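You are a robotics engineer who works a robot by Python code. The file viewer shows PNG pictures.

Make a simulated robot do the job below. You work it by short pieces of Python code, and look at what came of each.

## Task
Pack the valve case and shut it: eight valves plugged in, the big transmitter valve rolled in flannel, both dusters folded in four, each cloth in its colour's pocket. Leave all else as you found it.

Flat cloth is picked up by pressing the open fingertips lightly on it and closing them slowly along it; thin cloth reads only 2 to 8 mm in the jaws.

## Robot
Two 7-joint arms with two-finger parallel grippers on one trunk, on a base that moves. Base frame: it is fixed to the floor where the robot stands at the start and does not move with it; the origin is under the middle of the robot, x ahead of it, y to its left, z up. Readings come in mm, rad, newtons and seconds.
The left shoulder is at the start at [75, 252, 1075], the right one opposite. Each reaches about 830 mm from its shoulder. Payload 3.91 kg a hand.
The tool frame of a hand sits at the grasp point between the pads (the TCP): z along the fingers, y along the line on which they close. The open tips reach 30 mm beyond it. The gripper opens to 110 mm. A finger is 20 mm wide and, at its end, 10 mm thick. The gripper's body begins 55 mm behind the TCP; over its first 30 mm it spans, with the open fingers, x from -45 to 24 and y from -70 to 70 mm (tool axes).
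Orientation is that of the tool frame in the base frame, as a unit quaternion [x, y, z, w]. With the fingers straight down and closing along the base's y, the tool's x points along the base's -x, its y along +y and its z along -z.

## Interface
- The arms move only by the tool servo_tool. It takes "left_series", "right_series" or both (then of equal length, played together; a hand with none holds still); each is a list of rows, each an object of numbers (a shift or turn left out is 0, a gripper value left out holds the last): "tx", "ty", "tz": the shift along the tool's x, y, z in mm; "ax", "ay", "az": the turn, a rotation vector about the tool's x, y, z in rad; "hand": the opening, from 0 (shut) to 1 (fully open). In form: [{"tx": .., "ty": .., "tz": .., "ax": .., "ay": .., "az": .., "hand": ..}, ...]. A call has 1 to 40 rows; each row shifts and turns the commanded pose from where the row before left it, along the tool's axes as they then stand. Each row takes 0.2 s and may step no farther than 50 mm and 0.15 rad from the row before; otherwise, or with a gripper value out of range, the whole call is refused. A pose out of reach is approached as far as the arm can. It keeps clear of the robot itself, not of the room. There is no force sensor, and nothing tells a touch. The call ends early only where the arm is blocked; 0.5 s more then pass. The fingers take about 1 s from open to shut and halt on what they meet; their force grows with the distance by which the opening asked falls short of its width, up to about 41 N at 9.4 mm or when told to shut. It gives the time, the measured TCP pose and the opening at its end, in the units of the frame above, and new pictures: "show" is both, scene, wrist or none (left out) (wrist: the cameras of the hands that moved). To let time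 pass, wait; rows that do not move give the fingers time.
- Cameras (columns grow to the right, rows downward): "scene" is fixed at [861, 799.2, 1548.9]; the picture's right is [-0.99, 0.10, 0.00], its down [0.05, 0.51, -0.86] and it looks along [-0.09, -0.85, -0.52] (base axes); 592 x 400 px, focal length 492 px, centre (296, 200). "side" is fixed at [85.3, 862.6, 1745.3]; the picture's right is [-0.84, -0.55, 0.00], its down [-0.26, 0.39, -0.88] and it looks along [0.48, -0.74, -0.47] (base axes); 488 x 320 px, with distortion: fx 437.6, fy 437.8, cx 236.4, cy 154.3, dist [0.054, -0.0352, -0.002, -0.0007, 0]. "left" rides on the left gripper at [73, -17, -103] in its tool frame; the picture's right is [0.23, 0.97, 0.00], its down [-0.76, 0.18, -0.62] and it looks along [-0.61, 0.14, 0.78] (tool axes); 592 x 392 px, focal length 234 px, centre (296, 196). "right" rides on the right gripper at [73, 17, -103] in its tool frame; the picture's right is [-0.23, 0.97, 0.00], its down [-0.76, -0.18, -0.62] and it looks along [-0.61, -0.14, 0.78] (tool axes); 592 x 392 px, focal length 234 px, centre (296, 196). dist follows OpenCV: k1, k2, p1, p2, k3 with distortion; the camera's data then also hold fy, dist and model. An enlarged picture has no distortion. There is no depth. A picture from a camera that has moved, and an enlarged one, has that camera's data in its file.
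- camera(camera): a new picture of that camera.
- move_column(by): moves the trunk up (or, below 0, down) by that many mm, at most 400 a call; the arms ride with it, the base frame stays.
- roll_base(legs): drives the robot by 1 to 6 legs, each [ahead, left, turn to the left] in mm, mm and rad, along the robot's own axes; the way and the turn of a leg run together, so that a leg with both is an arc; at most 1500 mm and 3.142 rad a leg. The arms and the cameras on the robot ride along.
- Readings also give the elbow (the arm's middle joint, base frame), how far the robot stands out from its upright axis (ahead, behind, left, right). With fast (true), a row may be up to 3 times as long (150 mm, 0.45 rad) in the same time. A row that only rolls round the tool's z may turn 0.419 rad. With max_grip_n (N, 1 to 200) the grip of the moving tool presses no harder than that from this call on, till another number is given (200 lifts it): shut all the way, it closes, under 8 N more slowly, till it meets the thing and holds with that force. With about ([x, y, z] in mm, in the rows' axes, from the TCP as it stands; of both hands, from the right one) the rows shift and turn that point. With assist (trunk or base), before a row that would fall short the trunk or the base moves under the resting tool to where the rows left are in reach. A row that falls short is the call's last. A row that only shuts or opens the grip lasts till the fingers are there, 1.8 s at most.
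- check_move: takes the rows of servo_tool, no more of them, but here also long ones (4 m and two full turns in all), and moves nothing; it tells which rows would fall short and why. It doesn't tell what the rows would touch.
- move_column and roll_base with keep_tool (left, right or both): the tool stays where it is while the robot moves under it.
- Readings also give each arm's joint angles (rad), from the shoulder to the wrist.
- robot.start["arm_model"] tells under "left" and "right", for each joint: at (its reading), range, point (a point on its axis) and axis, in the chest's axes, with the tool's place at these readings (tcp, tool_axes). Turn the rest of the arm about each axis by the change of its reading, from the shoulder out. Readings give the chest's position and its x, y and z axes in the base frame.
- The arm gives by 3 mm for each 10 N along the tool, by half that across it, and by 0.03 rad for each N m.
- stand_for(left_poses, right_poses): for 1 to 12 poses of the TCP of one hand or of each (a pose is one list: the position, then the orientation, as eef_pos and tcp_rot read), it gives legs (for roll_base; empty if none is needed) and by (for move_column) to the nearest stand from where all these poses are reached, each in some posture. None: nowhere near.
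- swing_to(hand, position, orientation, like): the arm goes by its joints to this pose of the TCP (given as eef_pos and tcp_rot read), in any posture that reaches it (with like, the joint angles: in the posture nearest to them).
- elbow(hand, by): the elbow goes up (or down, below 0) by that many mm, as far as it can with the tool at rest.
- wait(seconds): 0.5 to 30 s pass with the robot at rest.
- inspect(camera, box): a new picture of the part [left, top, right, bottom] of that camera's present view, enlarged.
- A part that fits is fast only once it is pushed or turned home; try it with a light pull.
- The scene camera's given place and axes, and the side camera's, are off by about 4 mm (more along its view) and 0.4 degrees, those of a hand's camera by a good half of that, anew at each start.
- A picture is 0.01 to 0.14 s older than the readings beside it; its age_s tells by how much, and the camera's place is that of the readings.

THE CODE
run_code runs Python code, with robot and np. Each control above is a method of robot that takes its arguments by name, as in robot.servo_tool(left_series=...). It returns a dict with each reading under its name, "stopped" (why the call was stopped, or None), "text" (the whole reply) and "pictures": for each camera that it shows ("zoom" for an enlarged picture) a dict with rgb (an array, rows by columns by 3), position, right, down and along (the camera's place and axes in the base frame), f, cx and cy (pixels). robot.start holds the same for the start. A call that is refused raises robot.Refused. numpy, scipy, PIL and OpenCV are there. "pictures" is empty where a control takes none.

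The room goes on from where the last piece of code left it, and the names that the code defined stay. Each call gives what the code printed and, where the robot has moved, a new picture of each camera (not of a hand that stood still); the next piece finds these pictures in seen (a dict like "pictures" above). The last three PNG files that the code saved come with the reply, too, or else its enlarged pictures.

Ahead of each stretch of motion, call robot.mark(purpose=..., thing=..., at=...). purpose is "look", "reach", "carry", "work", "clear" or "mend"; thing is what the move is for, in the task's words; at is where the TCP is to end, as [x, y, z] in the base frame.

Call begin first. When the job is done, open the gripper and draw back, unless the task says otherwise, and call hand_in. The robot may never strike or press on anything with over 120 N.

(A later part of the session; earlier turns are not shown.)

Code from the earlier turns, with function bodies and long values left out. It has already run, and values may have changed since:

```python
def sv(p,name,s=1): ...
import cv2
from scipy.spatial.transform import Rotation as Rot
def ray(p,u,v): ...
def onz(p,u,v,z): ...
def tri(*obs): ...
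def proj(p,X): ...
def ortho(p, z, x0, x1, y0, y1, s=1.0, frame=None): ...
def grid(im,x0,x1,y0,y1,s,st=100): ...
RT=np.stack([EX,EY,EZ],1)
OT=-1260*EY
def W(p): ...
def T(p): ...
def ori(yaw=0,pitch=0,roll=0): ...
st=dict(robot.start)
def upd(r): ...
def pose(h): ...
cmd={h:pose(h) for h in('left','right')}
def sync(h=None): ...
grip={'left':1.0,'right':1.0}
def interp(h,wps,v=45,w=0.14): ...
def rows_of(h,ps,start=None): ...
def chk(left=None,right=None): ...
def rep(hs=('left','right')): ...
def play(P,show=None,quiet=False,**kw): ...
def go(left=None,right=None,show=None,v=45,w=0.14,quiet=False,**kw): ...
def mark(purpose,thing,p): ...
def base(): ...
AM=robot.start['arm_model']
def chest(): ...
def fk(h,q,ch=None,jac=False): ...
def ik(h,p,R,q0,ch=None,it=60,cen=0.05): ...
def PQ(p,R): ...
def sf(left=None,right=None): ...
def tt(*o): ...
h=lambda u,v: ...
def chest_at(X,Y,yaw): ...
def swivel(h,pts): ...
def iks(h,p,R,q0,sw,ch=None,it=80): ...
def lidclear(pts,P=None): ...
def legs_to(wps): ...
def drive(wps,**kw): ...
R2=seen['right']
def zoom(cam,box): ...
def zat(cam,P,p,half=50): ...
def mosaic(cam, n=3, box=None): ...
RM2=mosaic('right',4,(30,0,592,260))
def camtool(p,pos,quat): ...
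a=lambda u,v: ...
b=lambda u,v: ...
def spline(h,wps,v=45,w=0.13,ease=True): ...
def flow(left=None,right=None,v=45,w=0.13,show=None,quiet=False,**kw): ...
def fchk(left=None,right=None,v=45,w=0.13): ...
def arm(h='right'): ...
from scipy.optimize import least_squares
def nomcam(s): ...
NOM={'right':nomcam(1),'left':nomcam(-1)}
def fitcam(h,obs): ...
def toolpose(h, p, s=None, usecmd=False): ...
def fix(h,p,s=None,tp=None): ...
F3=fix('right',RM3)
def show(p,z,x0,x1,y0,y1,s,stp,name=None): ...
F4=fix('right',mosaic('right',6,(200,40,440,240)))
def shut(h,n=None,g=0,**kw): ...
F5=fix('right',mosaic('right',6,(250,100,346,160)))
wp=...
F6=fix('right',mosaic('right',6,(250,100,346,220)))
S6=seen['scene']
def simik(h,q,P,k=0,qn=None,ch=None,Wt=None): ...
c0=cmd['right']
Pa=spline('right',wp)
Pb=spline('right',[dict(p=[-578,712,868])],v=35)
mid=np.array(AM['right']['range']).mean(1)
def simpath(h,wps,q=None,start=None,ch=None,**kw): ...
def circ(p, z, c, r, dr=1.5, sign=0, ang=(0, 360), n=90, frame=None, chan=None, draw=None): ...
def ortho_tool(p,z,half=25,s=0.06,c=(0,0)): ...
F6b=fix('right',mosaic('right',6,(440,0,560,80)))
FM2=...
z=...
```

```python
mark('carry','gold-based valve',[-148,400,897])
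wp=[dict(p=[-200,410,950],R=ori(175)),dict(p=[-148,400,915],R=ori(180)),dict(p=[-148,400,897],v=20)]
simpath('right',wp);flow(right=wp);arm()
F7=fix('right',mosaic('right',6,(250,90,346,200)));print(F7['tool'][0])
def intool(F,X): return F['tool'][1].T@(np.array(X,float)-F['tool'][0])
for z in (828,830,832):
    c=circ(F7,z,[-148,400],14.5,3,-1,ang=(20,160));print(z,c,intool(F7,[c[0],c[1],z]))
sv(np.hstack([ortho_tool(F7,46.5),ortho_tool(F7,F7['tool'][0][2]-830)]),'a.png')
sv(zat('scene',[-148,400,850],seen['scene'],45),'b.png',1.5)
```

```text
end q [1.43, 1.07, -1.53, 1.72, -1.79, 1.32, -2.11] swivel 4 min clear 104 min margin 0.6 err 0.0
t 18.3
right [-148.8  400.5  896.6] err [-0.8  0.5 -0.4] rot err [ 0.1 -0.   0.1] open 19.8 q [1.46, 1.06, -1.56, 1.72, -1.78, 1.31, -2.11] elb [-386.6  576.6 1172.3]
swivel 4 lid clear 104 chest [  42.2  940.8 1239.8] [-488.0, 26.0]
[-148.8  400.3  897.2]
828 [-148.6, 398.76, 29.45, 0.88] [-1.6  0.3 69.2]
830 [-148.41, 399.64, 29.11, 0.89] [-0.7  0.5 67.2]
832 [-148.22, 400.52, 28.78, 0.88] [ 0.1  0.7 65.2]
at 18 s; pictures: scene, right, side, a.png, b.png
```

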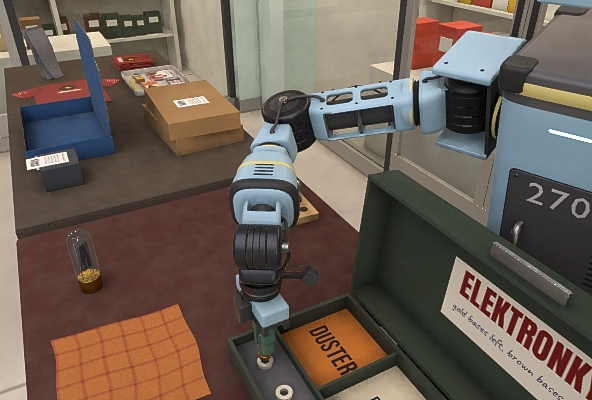

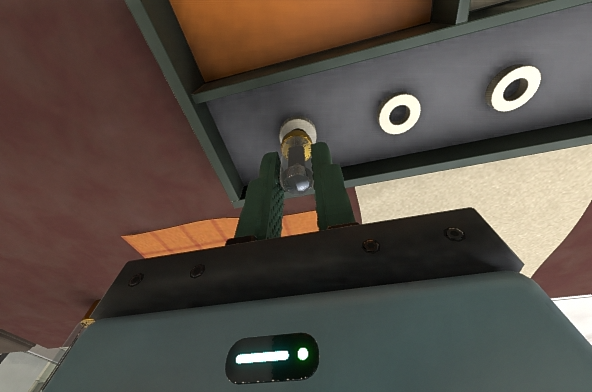

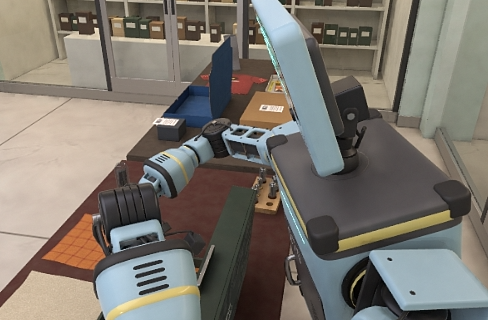

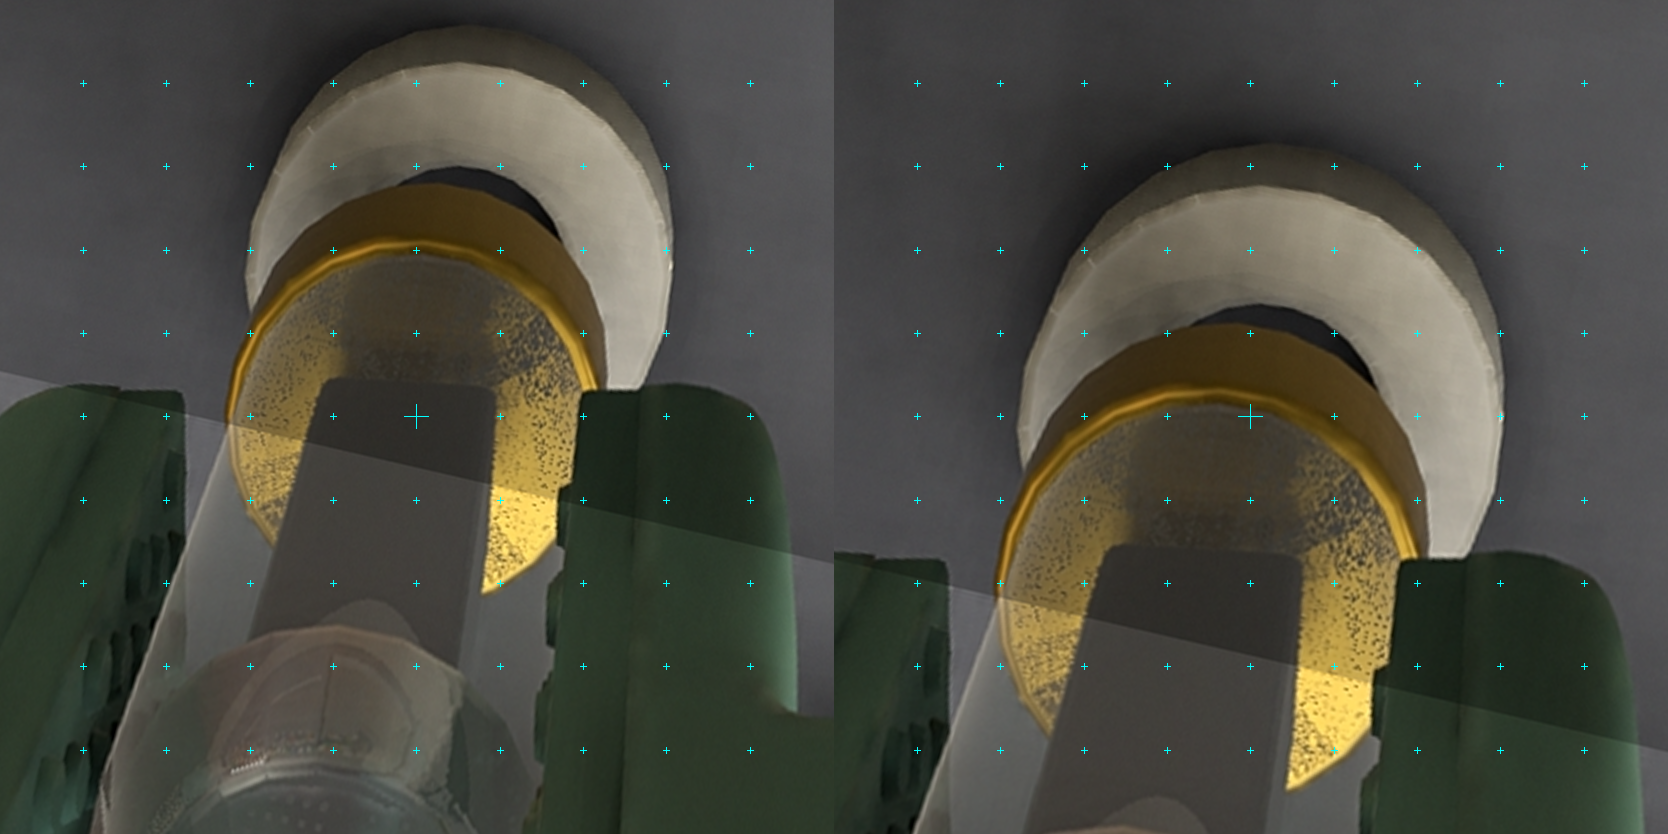

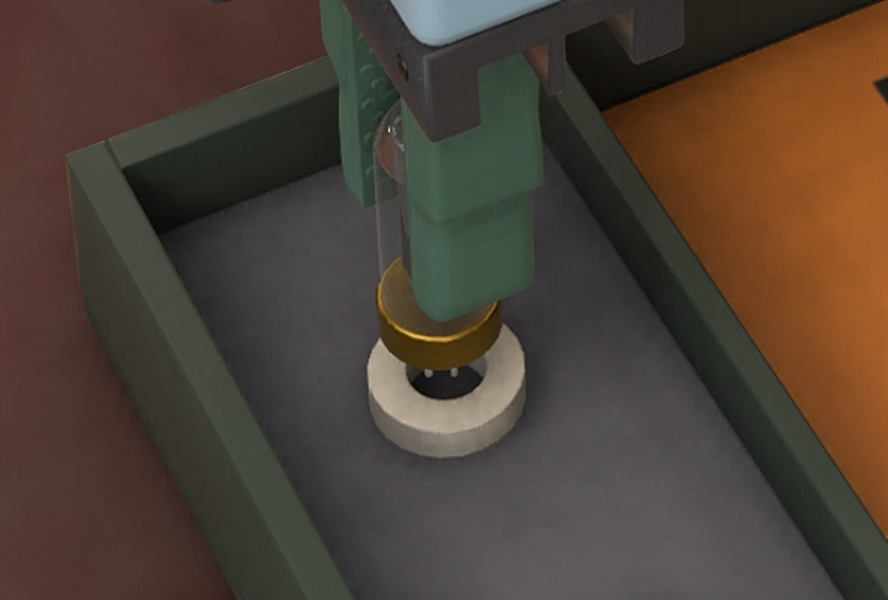

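```python
def gap(F,sock,D=29.05,ang=(20,160)):
    # socket ring in the tool's frame, its depth fixed by its known diameter
    z=830;c=circ(F,z,sock,D/2,3,-1,ang=ang);hc=T(F['position']);k=D/c[2]
    X=hc+(np.array([c[0],c[1],z])-hc)*k
    return intool(F,[c[0],c[1],z]),intool(F,X),c
p0=cmd['right'][0]+[0.6,-0.5,0]
mark('work','gold-based valve',[p0[0],p0[1],880])
go(right=[dict(p=[p0[0],p0[1],893],n=1),dict(p=[p0[0],p0[1],880],n=4),dict(n=1)])
F8=fix('right',mosaic('right',6,(250,90,346,200)));print(F8['tool'][0],gap(F8,[-148,400]))
sv(np.hstack([ortho_tool(F8,46.5),ortho_tool(F8,53.5)]),'a.png')
sv(zat('scene',[-148,400,850],seen['scene'],45),'b.png',1.5)
```

```text
t 19.7
right [-145.6  399.8  885.4] err [1.8 0.3 5.4] rot err [0.  0.  0.1] open 19.8 q [1.43, 1.05, -1.56, 1.7, -1.8, 1.29, -2.12] elb [-382.5  575.2 1167. ]
[-146.8  400.2  885.4] (array([-0.9, -0.2, 55.4]), array([-0.4, -0.1, 54.4]), [-147.02, 399.2, 29.24, 0.82])
at 20 s; pictures: scene, right, side, a.png, b.png
```

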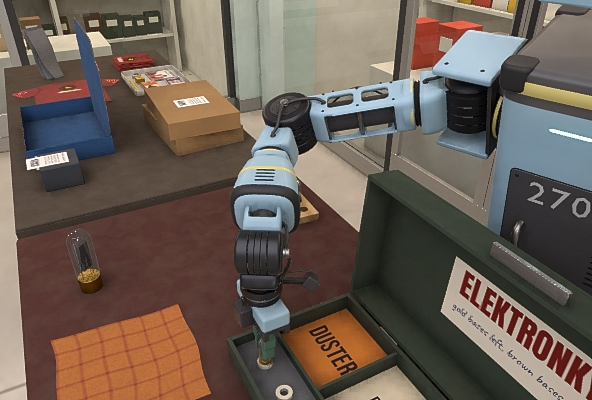

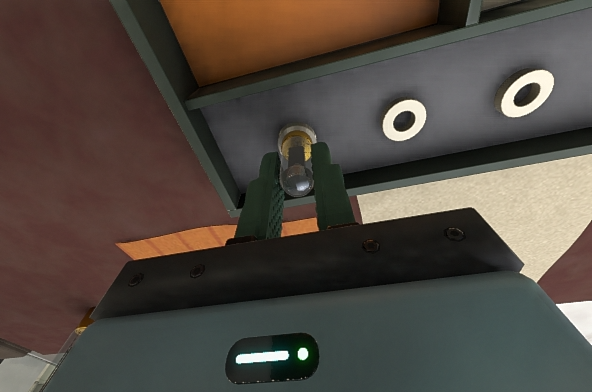

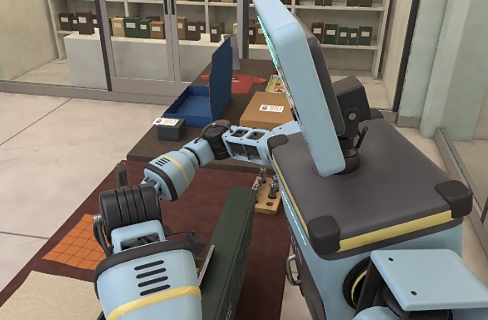

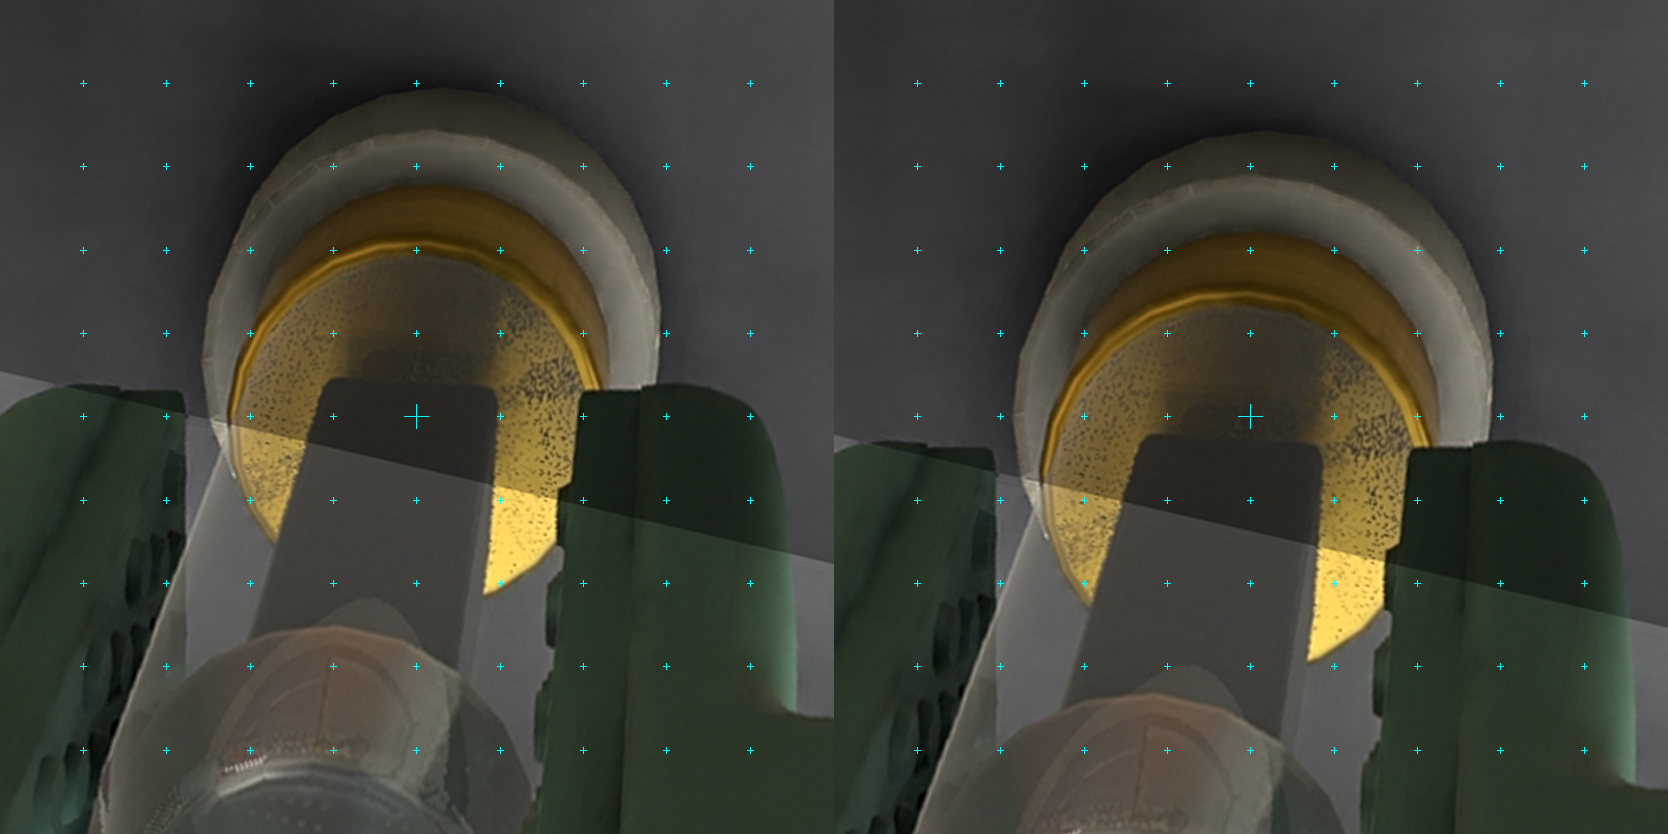

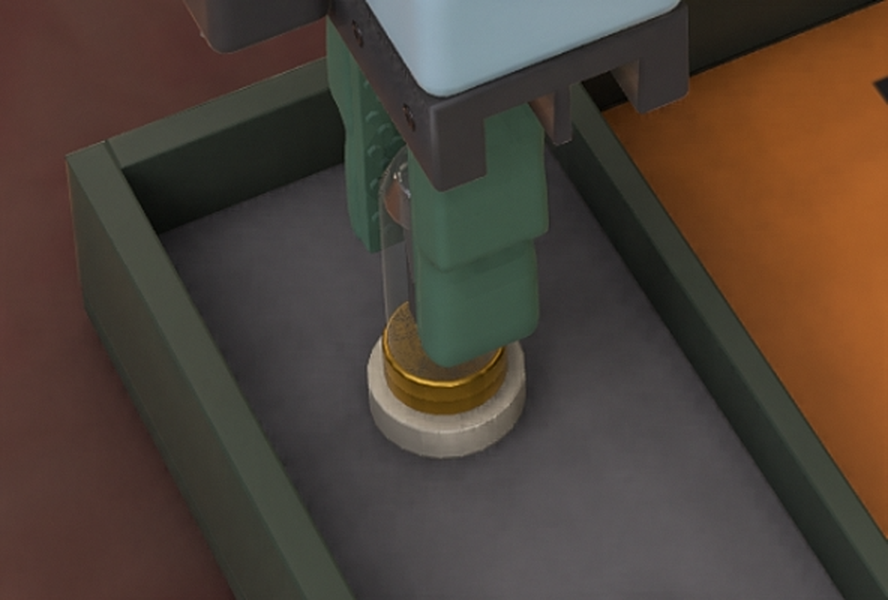

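```python
def ringx(F,zt,D=29.05,sign=-1,dr=2.0,c=(0,0),chan=None):
    r=circ(F,zt,c,D/2,dr,sign,ang=(-65,65),frame=F['tool'],chan=chan);return r,round(r[0]+r[2]/2,2)
print('pressed',ringx(F8,53.5))
go(right=[dict(p=[p0[0],p0[1],887.5],n=2),dict(n=1)])
F9=fix('right',mosaic('right',6,(250,90,346,200)));print(F9['tool'][0],'pulled',ringx(F9,53.5))
sv(np.hstack([ortho_tool(F8,53.5),ortho_tool(F9,53.5)]),'a.png',0.7)
```

```text
pressed ([-0.09, -0.04, 29.08, 0.89], 14.45)
t 20.6
right [-145.6  399.7  885.4] err [ 1.8  0.2 -2.1] rot err [0.1 0.1 0.1] open 19.8 q [1.44, 1.05, -1.56, 1.7, -1.8, 1.29, -2.12] elb [-382.5  575.2 1167. ]
[-146.9  400.1  885.4] pulled ([-0.02, -0.01, 28.97, 0.91], 14.46)
at 21 s; pictures: scene, side, a.png
```

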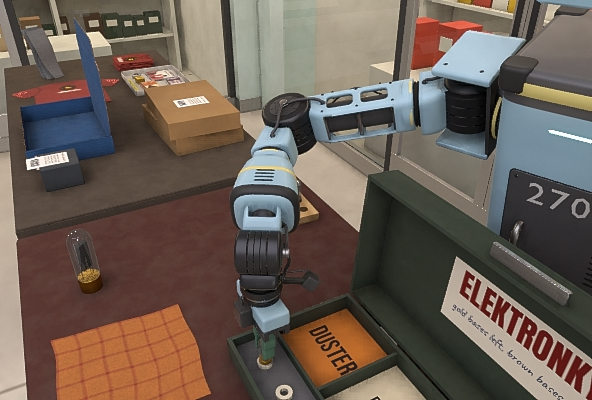

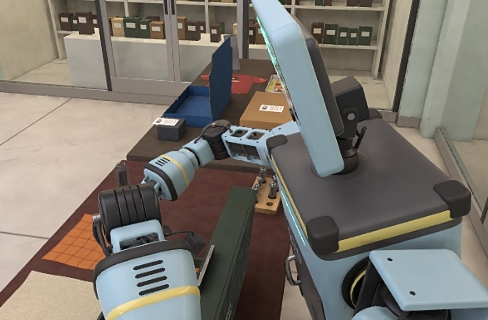

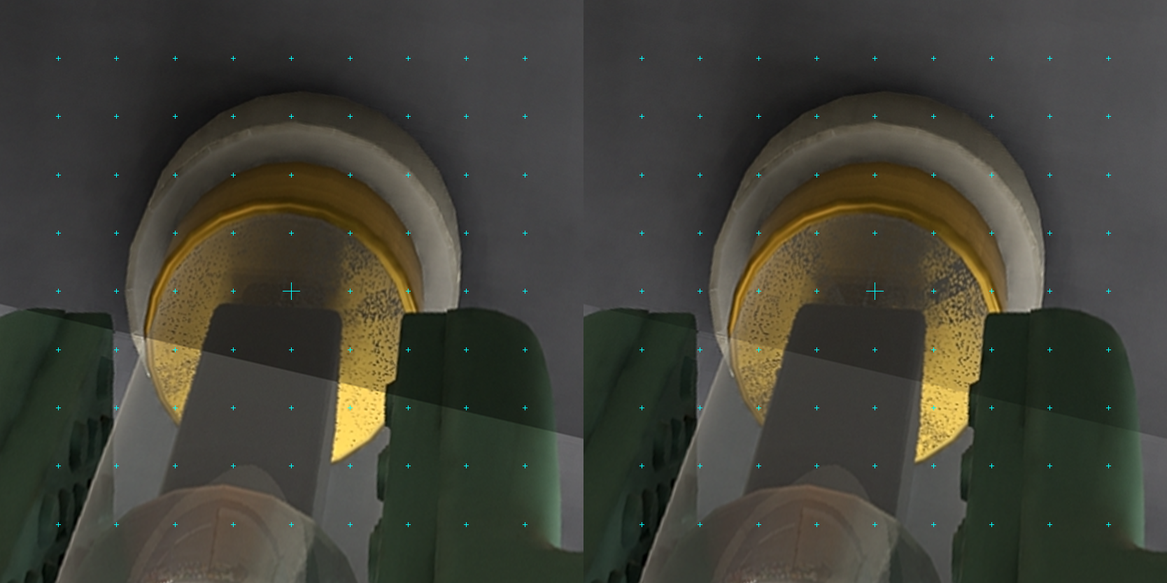

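```python
for c,r in [((-578.5,713),12.6),((-628.5,716),17.2),((-582.5,653),17.2),((-632.5,656),12.6)]:
    print(circ(F3,820,c,r,1.5,1,ang=(-100,100)))
print(T(onz(F3,160,243,820)),T(onz(F3,965,91,820)),T(onz(F3,394,1165,820)),T(onz(F3,905,975,820)))
F7m=fix('right',mosaic('right',6,(360,50,570,150)))
for z in (831,):
    for X in (-72,4): print(circ(F7m,z,(X,400),14.5,3,-1),circ(F7m,z,(X,400),7.5,2.5,1))
    for X,r in ((-148,14.5),(-72,14.5),(4,14.5),(79,14.5)): print('far',circ(FM2,z,(X,400),r,3,-1))
    for X in (155,307,382): print('far',circ(FM2,z,(X,400),19.5,3,0),circ(FM2,z,(X,400),11,2.5,1))
def back(X,V,g,z=868):  return [dict(p=[X,400,935],g=g),dict(p=[X-60,415,968]),dict(p=[-400,500,975],R=ori(145)),dict(p=[V[0]+20,V[1]-20,950],R=ori(95)),dict(p=[V[0],V[1],915],R=ori(90)),dict(p=[V[0],V[1],z],v=30)]
def forth(V,X,zh=897): return [dict(p=[V[0],V[1],915],v=28),dict(p=[V[0]+20,V[1]-20,968],R=ori(95)),dict(p=[-400,500,985],R=ori(145)),dict(p=[X-45,410,975],R=ori(177)),dict(p=[X,400,zh+25],R=ori(180)),dict(p=[X,400,zh],v=20)]
for sw in (4,18,25):
    q=iks('right',[-147,400,886],ori(180),st['right_joint angles'],sw)[0];print('sw',sw,np.round(q,2).tolist());X0=-147
    for V,X in [((-632,656),-72),((-682,659),4),((-728,722),79)]:
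        q=simpath('right',back(X0,V,42),q,(np.array([X0,400,886.]),ori(180)))
        q=simpath('right',forth(V,X),q,(np.array([V[0],V[1],868.]),ori(90)));X0=X
```

```text
[-579.57, 712.74, 25.44, 1.0]
[-629.86, 715.7, 34.53, 1.0]
[-583.19, 652.54, 34.5, 0.93]
[-633.37, 655.5, 25.51, 0.81]
[-542.8  740.5  820. ] [-550.1  620.5  820. ] [-753.5  753.1  820. ] [-719.2  630.3  820. ]
[-71.35, 400.15, 28.72, 1.0] [-71.34, 400.15, 14.79, 1.0]
[4.26, 400.44, 28.71, 1.0] [4.27, 400.44, 14.8, 1.0]
far [-147.94, 399.39, 28.98, 0.97]
far [-71.96, 399.78, 28.92, 0.98]
far [4.04, 400.18, 28.95, 0.98]
far [80.05, 400.54, 28.98, 0.98]
far [155.91, 401.0, 36.86, 0.86] [155.87, 401.01, 20.83, 0.72]
far [307.89, 401.72, 36.86, 0.58] [307.84, 401.75, 20.96, 0.66]
far [383.98, 402.15, 36.87, 0.67] [384.01, 402.01, 20.66, 0.61]
sw 4 [1.42, 1.05, -1.53, 1.71, -1.8, 1.3, -2.11]
end q [1.6, 2.1, -2.1, 1.49, -1.36, 0.88, -1.93] swivel 37 min clear 104 min margin 0.37 err 0.0
end q [1.4, 0.88, -1.45, 1.66, -1.84, 1.41, -2.0] swivel -3 min clear 82 min margin 0.36 err 0.0
end q [1.59, 2.02, -2.16, 1.25, -1.15, 0.88, -2.17] swivel 42 min clear 85 min margin 0.41 err 0.0
end q [1.37, 0.67, -1.37, 1.55, -1.91, 1.49, -1.93] swivel -10 min clear 46 min margin 0.39 err 0.0
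end q [1.65, 2.07, -2.28, 1.08, -1.01, 0.9, -2.44] swivel 46 min clear 50 min margin 0.29 err 0.0
end q [1.33, 0.44, -1.26, 1.38, -2.01, 1.58, -1.93] swivel -20 min clear 20 min margin 0.28 err 0.0
sw 18 [1.76, 1.02, -2.0, 1.71, -1.66, 1.12, -2.08]
end q [2.11, 2.28, -2.12, 1.49, -1.75, 1.25, -1.93] swivel 6 min clear 118 min margin 0.27 err 0.0
end q [1.76, 0.85, -1.96, 1.66, -1.64, 1.16, -1.95] swivel 16 min clear 108 min margin 0.27 err 0.0
end q [2.15, 2.21, -2.13, 1.25, -1.69, 1.25, -2.11] swivel 6 min clear 110 min margin 0.33 err 0.0
end q [1.74, 0.65, -1.92, 1.55, -1.62, 1.18, -1.87] swivel 15 min clear 97 min margin 0.33 err 0.0
end q [2.17, 2.28, -2.07, 1.08, -1.69, 1.28, -2.34] swivel 4 min clear 101 min margin 0.26 err 0.0
end q [1.71, 0.44, -1.88, 1.38, -1.59, 1.21, -1.84] swivel 13 min clear 90 min margin 0.26 err 0.0
sw 25 [1.9, 0.98, -2.2, 1.71, -1.59, 1.02, -2.07]
end q [2.31, 2.36, -2.08, 1.49, -1.92, 1.42, -1.98] swivel -8 min clear 125 min margin 0.2 err 0.0
end q [1.92, 0.79, -2.19, 1.66, -1.53, 1.03, -1.95] swivel 26 min clear 119 min margin 0.2 err 0.0
end q [2.4, 2.3, -2.05, 1.25, -1.93, 1.44, -2.15] swivel -12 min clear 121 min margin 0.27 err 0.0
end q [1.91, 0.58, -2.19, 1.55, -1.46, 1.01, -1.88] swivel 28 min clear 119 min margin 0.25 err 0.0
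end q [2.43, 2.35, -1.92, 1.08, -2.0, 1.47, -2.4] swivel -18 min clear 121 min margin 0.19 err 0.0
end q [1.89, 0.36, -2.2, 1.38, -1.35, 1.01, -1.86] swivel 31 min clear 118 min margin 0.13 err 0.0
at 21 s; pictures: 155_zoom.png, 156_zoom.png, 157_zoom.png
```

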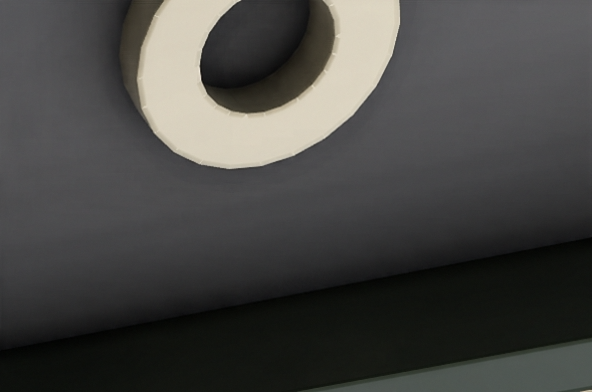

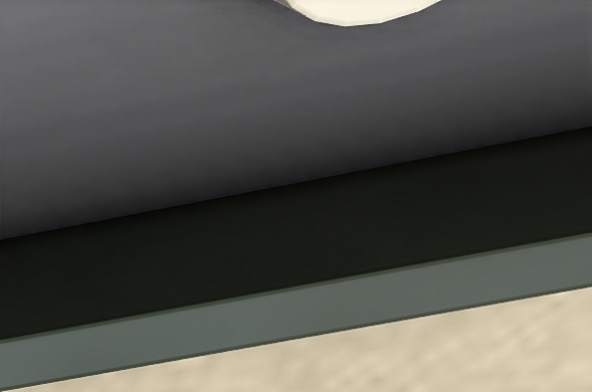

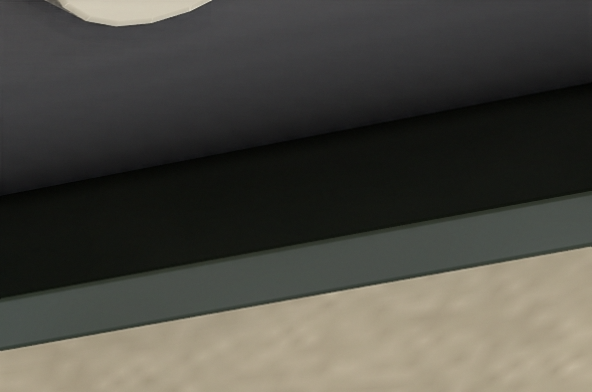

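```python
SOCK=[np.array([-147.6+76.0*i,399.7+0.36*i]) for i in range(8)]
def back(S,V,g,z=868,zt=965):
    return [dict(p=[S[0],S[1],zt-30],g=g),dict(p=[S[0]-50,S[1]+40,zt]),dict(p=[-400,520,zt+5],R=ori(145)),dict(p=[V[0]+15,V[1]-15,z+85],R=ori(94)),dict(p=[V[0],V[1],z+50],R=ori(90)),dict(p=[V[0],V[1],z],v=30)]
def forth(V,S,z=868,zh=897,zt=985):
    return [dict(p=[V[0],V[1],z+25],v=22),dict(p=[V[0],V[1],z+65]),dict(p=[V[0]+15,V[1]-15,zt-10],R=ori(94)),dict(p=[-400,520,zt],R=ori(145)),dict(p=[S[0]-35,S[1]+35,zt-10],R=ori(177)),dict(p=[S[0],S[1],zh+30],R=ori(180)),dict(p=[S[0],S[1],zh],v=22)]
mark('clear','gold-based valve',[-147,400,935])
shut('right',g=36)
mark('reach','gold-based valve',[-632.4,654.8,868])
r=upd(robot.elbow(hand='right',by=68));arm()
V=(-632.4,654.8);wp=back(SOCK[0],V,36);simpath('right',wp)
if fchk(right=wp): flow(right=wp);arm()
F=fix('right',mosaic('right',6,(250,90,346,200)));sv(np.hstack([ortho_tool(F,46.5)]),'a.png',0.7)
sv(zat('scene',[-148,400,850],robot.camera(camera='scene')['pictures']['scene'],45),'b.png')
```

```text
t 21.1 right opening 36.3 None
swivel 24 lid clear 119 chest [  43.3  941.7 1238.5] [-488.0, 26.0]
end q [2.28, 2.35, -2.09, 1.48, -1.89, 1.39, -1.97] swivel -6 min clear 123 min margin 0.22 err 0.0
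19 rows: every row is in reach
t 27.0
right [-631.8  653.9  869.8] err [ 0.6 -0.9  1.8] rot err [0.  0.2 0. ] open 36.3 q [2.2, 2.31, -2.11, 1.48, -1.82, 1.32, -1.94] elb [-495.7  919.6 1142.7]
swivel 0 lid clear 165 chest [  44.2  941.1 1239.3] [-488.0, 26.0]
at 27 s; pictures: scene, right, side, a.png, b.png
```

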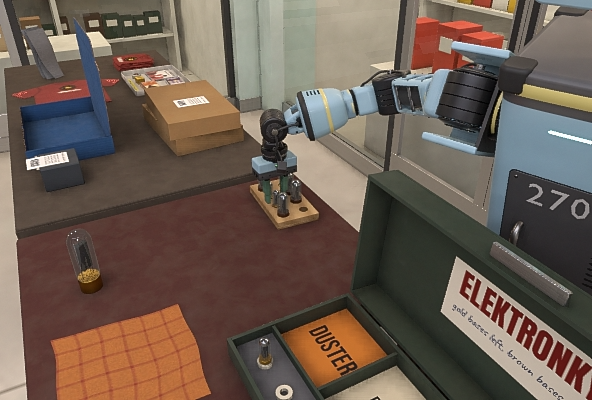

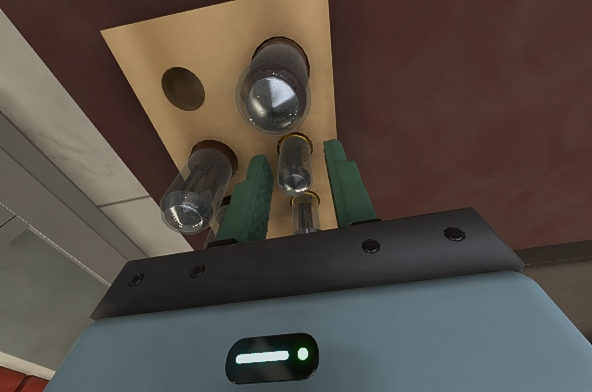

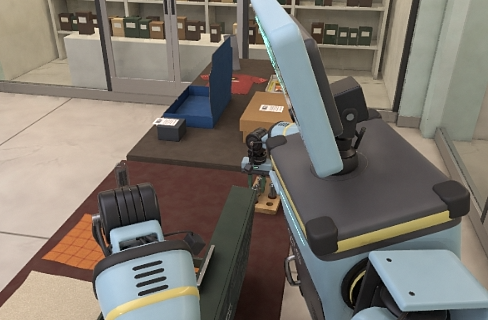

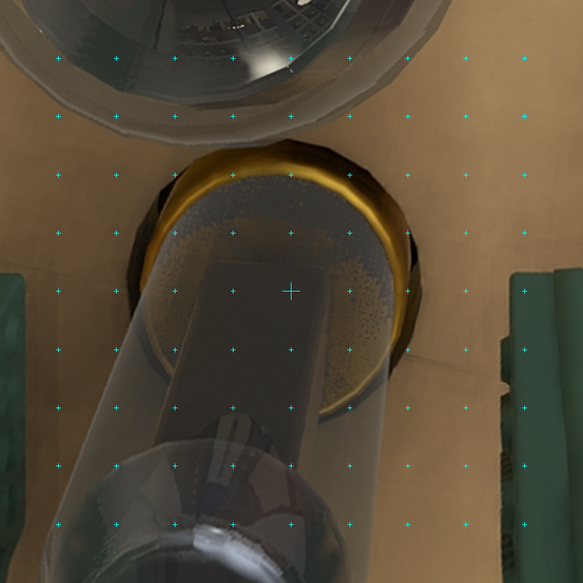

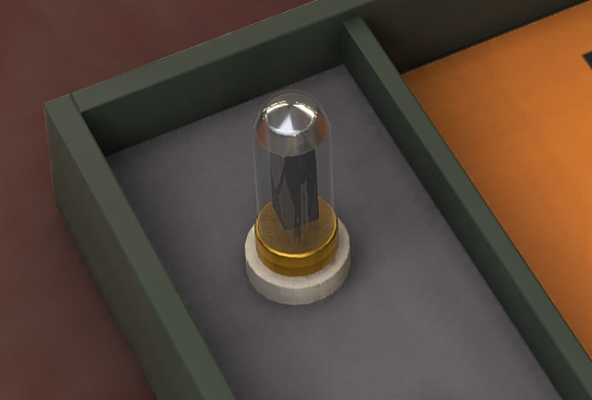

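```python
def hover(i,D=29.0,zb=46.5,Dv=22.2,sign=-1):
    F=fix('right',mosaic('right',6,(250,90,346,200)));zt=F['tool'][0][2]-831
    r=circ(F,zt,(0,0),D/2,3,sign,ang=(-70,70),frame=F['tool'])
    vb=circ(F,zb,(0,0),Dv/2,2,0,ang=(-70,70),frame=F['tool'])
    print('tool',F['tool'][0],'socket in tool',round(zt,1),r,'valve',vb)
    sv(np.hstack([ortho_tool(F,zb),ortho_tool(F,zt)]),'a.png',0.8);return F,r,vb
shut('right',22)
S=SOCK[1];wp=forth(V,S);mark('carry','gold-based valve',[S[0],S[1],897]);simpath('right',wp)
if fchk(right=wp): flow(right=wp);arm()
F,r,vb=hover(1)
print(circ(F,53.5,(0,0),11.1,2,0,ang=(-60,60),frame=F['tool']),circ(F7,53.5,(0,0),11.1,1,0,ang=(-60,60),frame=F7['tool']))
```

```text
t 28.0 right opening 20.0 None
end q [1.82, 0.83, -2.05, 1.67, -1.61, 1.11, -1.95] swivel 20 min clear 113 min margin 0.24 err 0.0
21 rows: every row is in reach
t 32.6
right [-70.5 399.1 896.5] err [ 1.1 -0.9 -0.5] rot err [0.  0.2 0.1] open 19.7 q [1.81, 0.83, -2.03, 1.66, -1.62, 1.12, -1.94] elb [-314.8  528.4 1223.4]
swivel 19 lid clear 112 chest [  44.3  941.  1239.6] [-488.0, 26.0]
tool [-70.1 400.2 896.4] socket in tool 65.4 [0.32, -0.16, 28.63, 0.9] valve [-1.05, -0.17, 22.69, 0.51]
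[4.15, 0.59, 16.51, 0.77] [-0.16, -0.18, 22.68, 0.91]
at 33 s; pictures: scene, right, side, a.png
```

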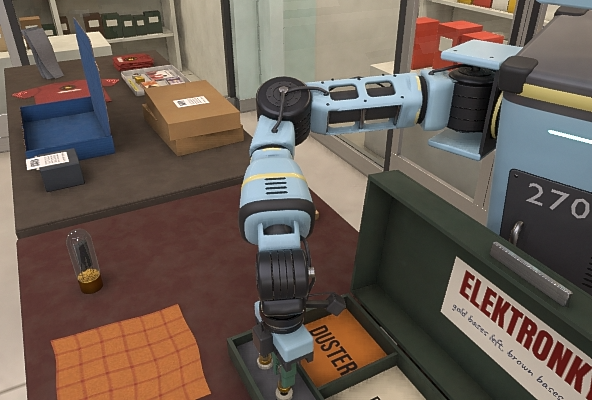

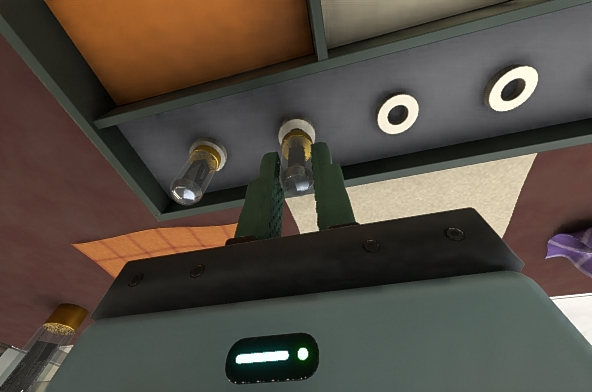

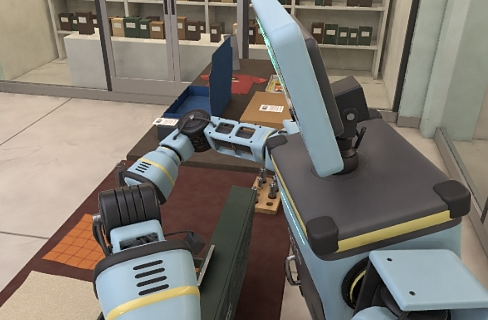

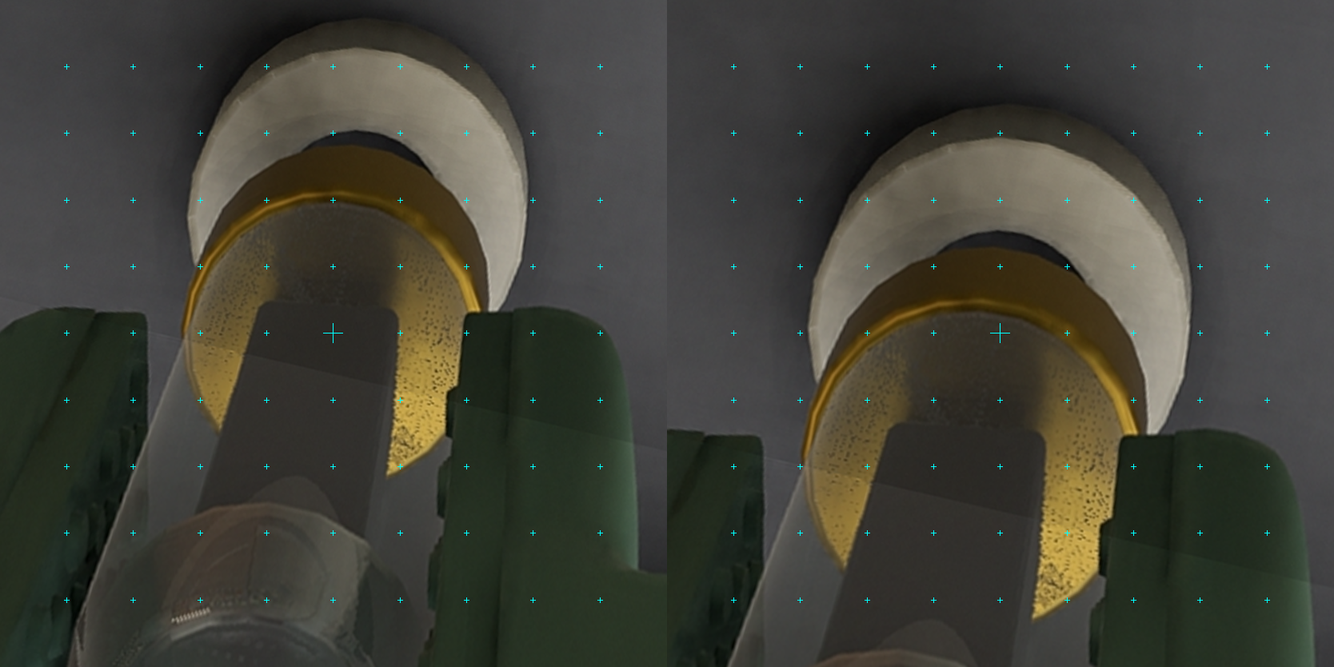

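```python
def press(thing,dx,dy,zseat,over=5.2,pull=2.5,zb=53.5,D=29.05,sign=-1):
    p=cmd['right'][0]+cmd['right'][1]@np.array([dx,dy,0]);mark('work',thing,[p[0],p[1],zseat])
    go(right=[dict(p=[p[0],p[1],p[2]-3],n=1),dict(p=[p[0],p[1],zseat-over],n=4),dict(n=2),dict(p=[p[0],p[1],zseat+pull],n=2),dict(n=1)])
    F=fix('right',mosaic('right',6,(250,90,346,200)));print('tool',F['tool'][0],'ring',ringx(F,zb,D,sign))
    sv(ortho_tool(F,zb),'a.png',0.7);return F
F=press('gold-based valve',0.1,0,885)
```

```text
t 34.6
right [-69.9 399.9 884.9] err [ 1.7 -0.3 -2.6] rot err [-0.1  0.1  0.2] open 19.7 q [1.78, 0.82, -2.03, 1.65, -1.63, 1.1, -1.95] elb [-312.   528.7 1214.5]
tool [-71.  400.  884.2] ring ([-0.12, -0.05, 29.43, 0.84], 14.6)
at 35 s; pictures: scene, right, side, a.png
```

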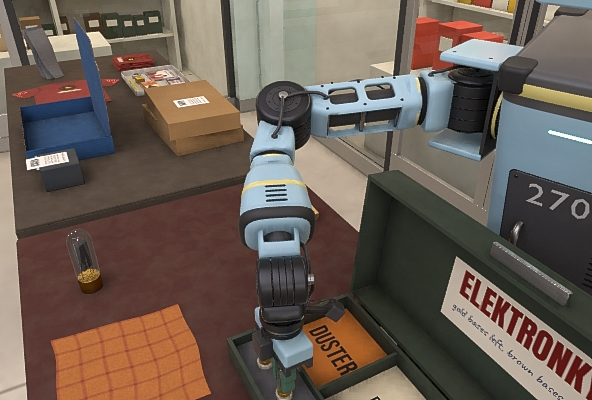

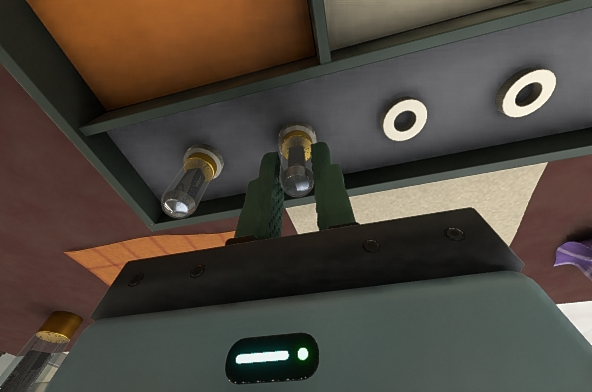

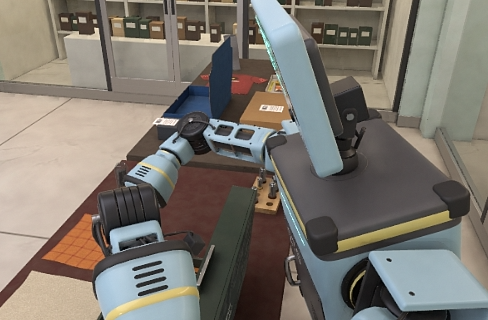

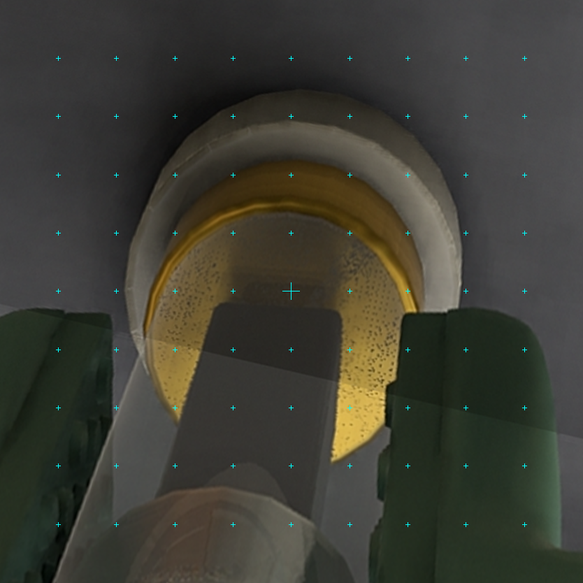

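```python
def fetch(thing,Sprev,V,g,z,zt=965):
    p=cmd['right'][0];mark('clear',thing,[p[0],p[1],zt-30]);shut('right',g=g)
    mark('reach',thing,[V[0],V[1],z]);wp=back(p,V,g,z,zt);simpath('right',wp)
    assert fchk(right=wp);flow(right=wp);arm()
def bring(thing,V,S,z,zh,zt=985,wmin=18):
    shut('right',22);assert st['right_opening']>wmin
    wp=forth(V,S,z,zh,zt);mark('carry',thing,[S[0],S[1],zh]);simpath('right',wp)
    assert fchk(right=wp);flow(right=wp);arm()
V=(-682.5,658.4);fetch('gold-based valve',SOCK[1],V,36,868)
Fg=fix('right',mosaic('right',6,(250,90,346,200)));sv(ortho_tool(Fg,46.5),'b.png',0.5)
bring('gold-based valve',V,SOCK[2]+[-0.4,0],868,897);F,r,vb=hover(2)
```

```text
t 35.3 right opening 35.8 None
end q [2.22, 2.23, -2.11, 1.24, -1.75, 1.3, -2.12] swivel 2 min clear 114 min margin 0.32 err 0.0
20 rows: every row is in reach
t 39.8
right [-683.3  657.9  869.3] err [-0.8 -0.5  1.3] rot err [0.  0.  0.1] open 35.8 q [2.2, 2.22, -2.12, 1.24, -1.73, 1.28, -2.12] elb [-505.8  891.  1148.4]
swivel 3 lid clear 163 chest [  44.3  941.2 1239.4] [-488.0, 26.0]
t 40.9 right opening 19.9 None
end q [1.76, 0.65, -1.96, 1.56, -1.6, 1.16, -1.86] swivel 17 min clear 101 min margin 0.32 err 0.0
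23 rows: every row is in reach
t 46.0
right [  4.6 400.6 896.1] err [ 0.6  0.2 -0.9] rot err [ 0.  0. -0.] open 19.5 q [1.75, 0.65, -1.94, 1.56, -1.61, 1.17, -1.87] elb [-257.1  511.6 1208.2]
swivel 16 lid clear 97 chest [  43.6  941.9 1238.2] [-488.0, 26.0]
tool [  4.5 400.2 895.5] socket in tool 64.5 [-0.3, 0.7, 28.88, 0.92] valve [-1.9, -0.4, 24.58, 0.69]
at 46 s; pictures: scene, right, side, b.png, a.png
```

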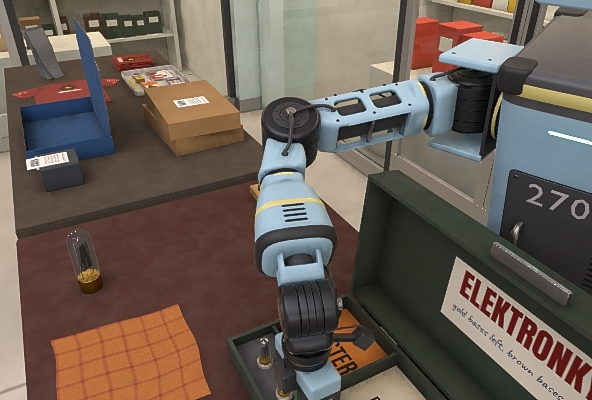

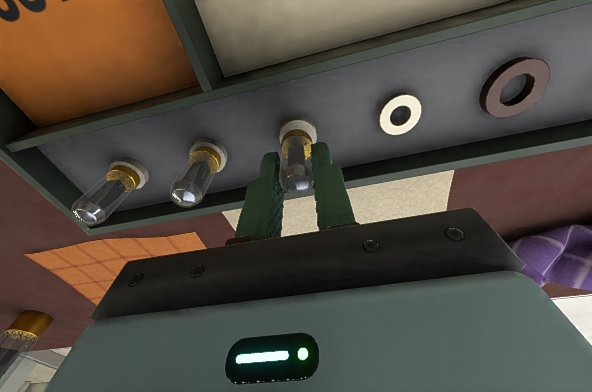

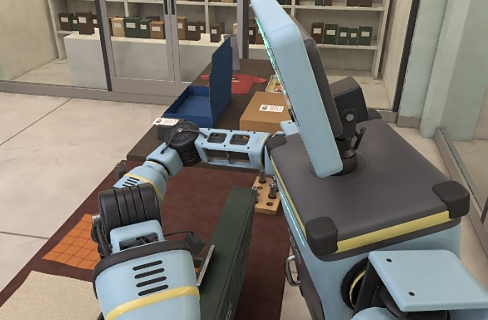

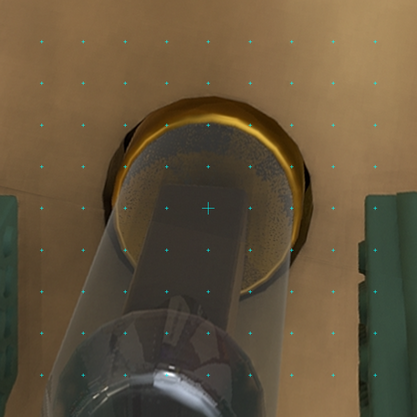

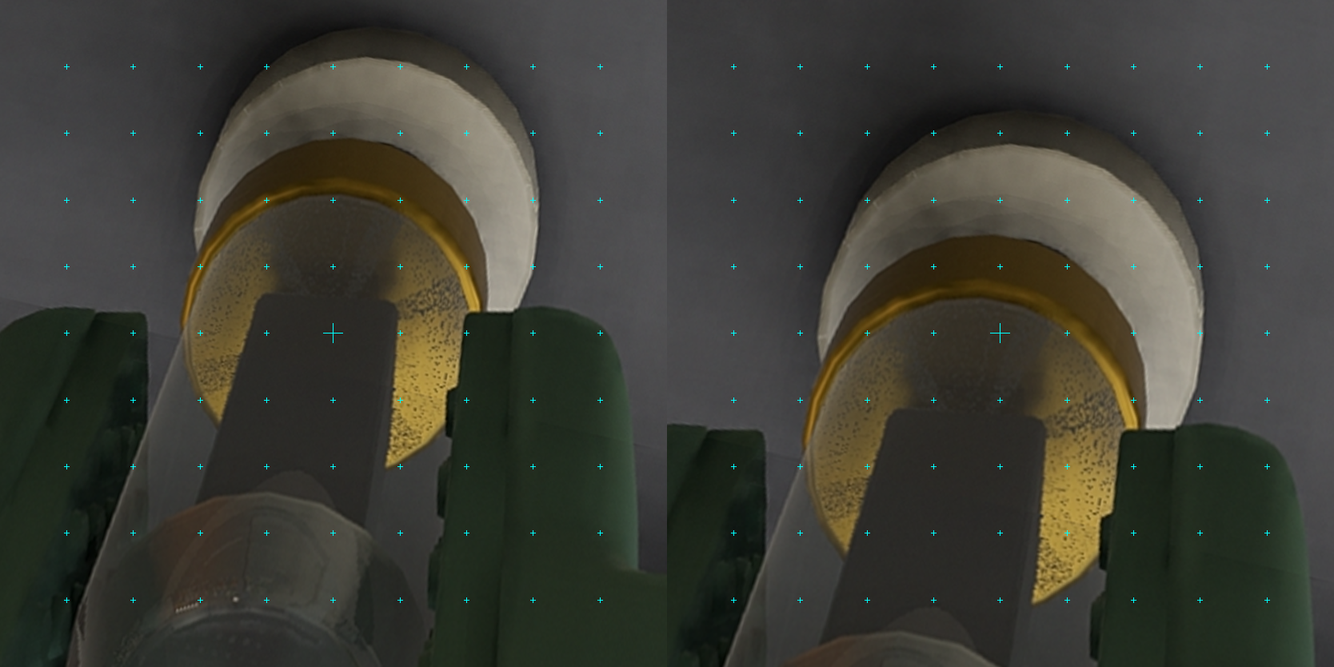

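```python
F=press('gold-based valve',-0.8,0.7,885)
```

```text
t 48.3
right [  4.8 399.4 884.8] err [ 0.1 -0.2 -2.7] rot err [-0.1  0.  -0. ] open 19.5 q [1.74, 0.63, -1.96, 1.53, -1.61, 1.14, -1.87] elb [-253.3  509.8 1206.2]
tool [  4.7 400.1 885.4] ring ([0.56, -0.03, 29.16, 0.9], 15.14)
at 48 s; pictures: scene, right, side, a.png
```

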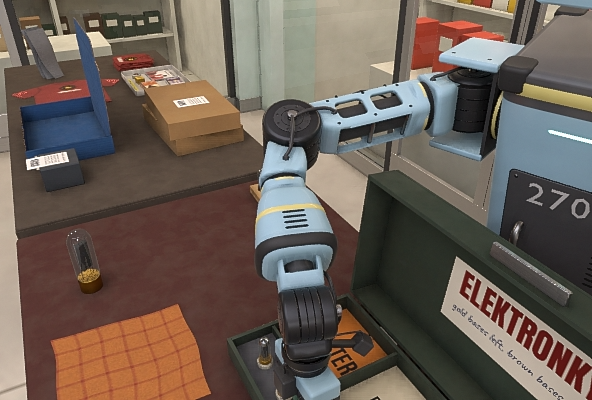

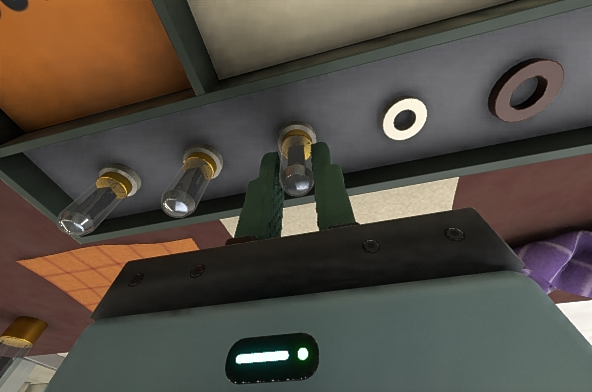

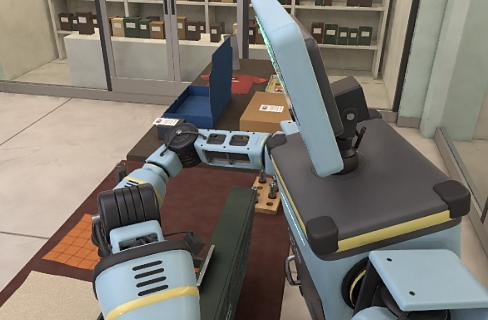

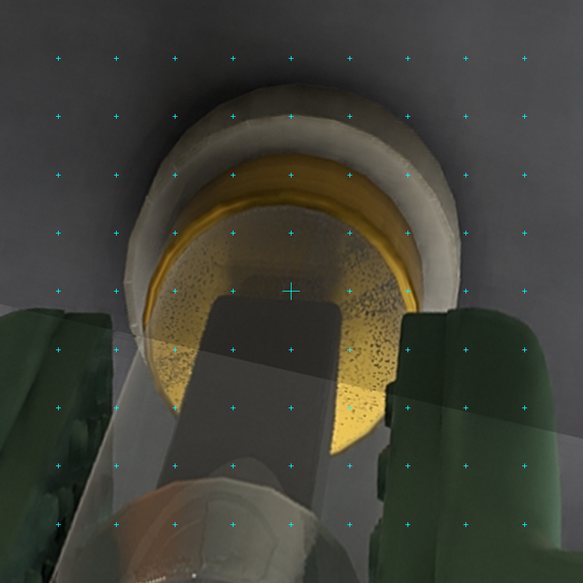

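```python
def simpath(h,wps,q=None,start=None,ch=None,need=None,**kw):
    c0=cmd[h]
    if start: cmd[h]=start
    P=spline(h,wps,**kw);cmd[h]=c0
    Q=simik(h,st[h+'_joint angles'] if q is None else q,P,ch=ch);rg=np.array(AM[h]['range'])
    cl=[lidclear(fk(h,x,ch)[2],fk(h,x,ch)[0]) for x in Q];mg=[np.minimum(x-rg[:,0],rg[:,1]-x).min() for x in Q]
    print('end q',np.round(Q[-1],2).tolist(),'swivel',round(swivel(h,fk(h,Q[-1],ch)[2])),'min clear',round(min(cl)),'min margin',round(min(mg),2),'err',round(np.linalg.norm(fk(h,Q[-1],ch)[0]-P[-1][0]),1))
    if q is None: assert min(cl)>(need or 84),'lid'
    return Q[-1]
V=(-729.6,721.4);fetch('gold-based valve',SOCK[2],V,36,868)
Fg=fix('right',mosaic('right',6,(250,90,346,200)));sv(ortho_tool(Fg,46.5),'b.png',0.5)
bring('gold-based valve',V,SOCK[3]+[0,-0.3],868,897);F,r,vb=hover(3)
```

```text
t 48.9 right opening 36.0 None
end q [2.21, 2.28, -2.06, 1.05, -1.72, 1.3, -2.36] swivel 1 min clear 106 min margin 0.26 err 0.0
23 rows: every row is in reach
t 54.0
right [-730.3  720.3  868.5] err [-0.7 -1.1  0.5] rot err [0.1 0.1 0.3] open 36.0 q [2.2, 2.27, -2.06, 1.06, -1.7, 1.29, -2.36] elb [-501.1  908.5 1149.7]
swivel 2 lid clear 166 chest [  44.2  942.  1240.7] [-488.0, 26.0]
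t 55.1 right opening 19.9 None
end q [1.72, 0.44, -1.9, 1.38, -1.58, 1.2, -1.84] swivel 14 min clear 92 min margin 0.26 err 0.0
26 rows: every row is in reach
t 60.8
right [ 80.6 400.7 895.2] err [ 0.2  0.2 -1.8] rot err [ 0.1 -0.   0.2] open 19.9 q [1.71, 0.44, -1.87, 1.38, -1.6, 1.21, -1.84] elb [-188.4  503.1 1196.2]
swivel 13 lid clear 89 chest [  43.9  939.3 1239.4] [-488.0, 26.0]
tool [ 80.8 400.6 895.5] socket in tool 64.5 [0.14, -0.38, 28.78, 0.97] valve [-0.61, -0.25, 24.35, 0.77]
at 61 s; pictures: scene, right, side, b.png, a.png
```

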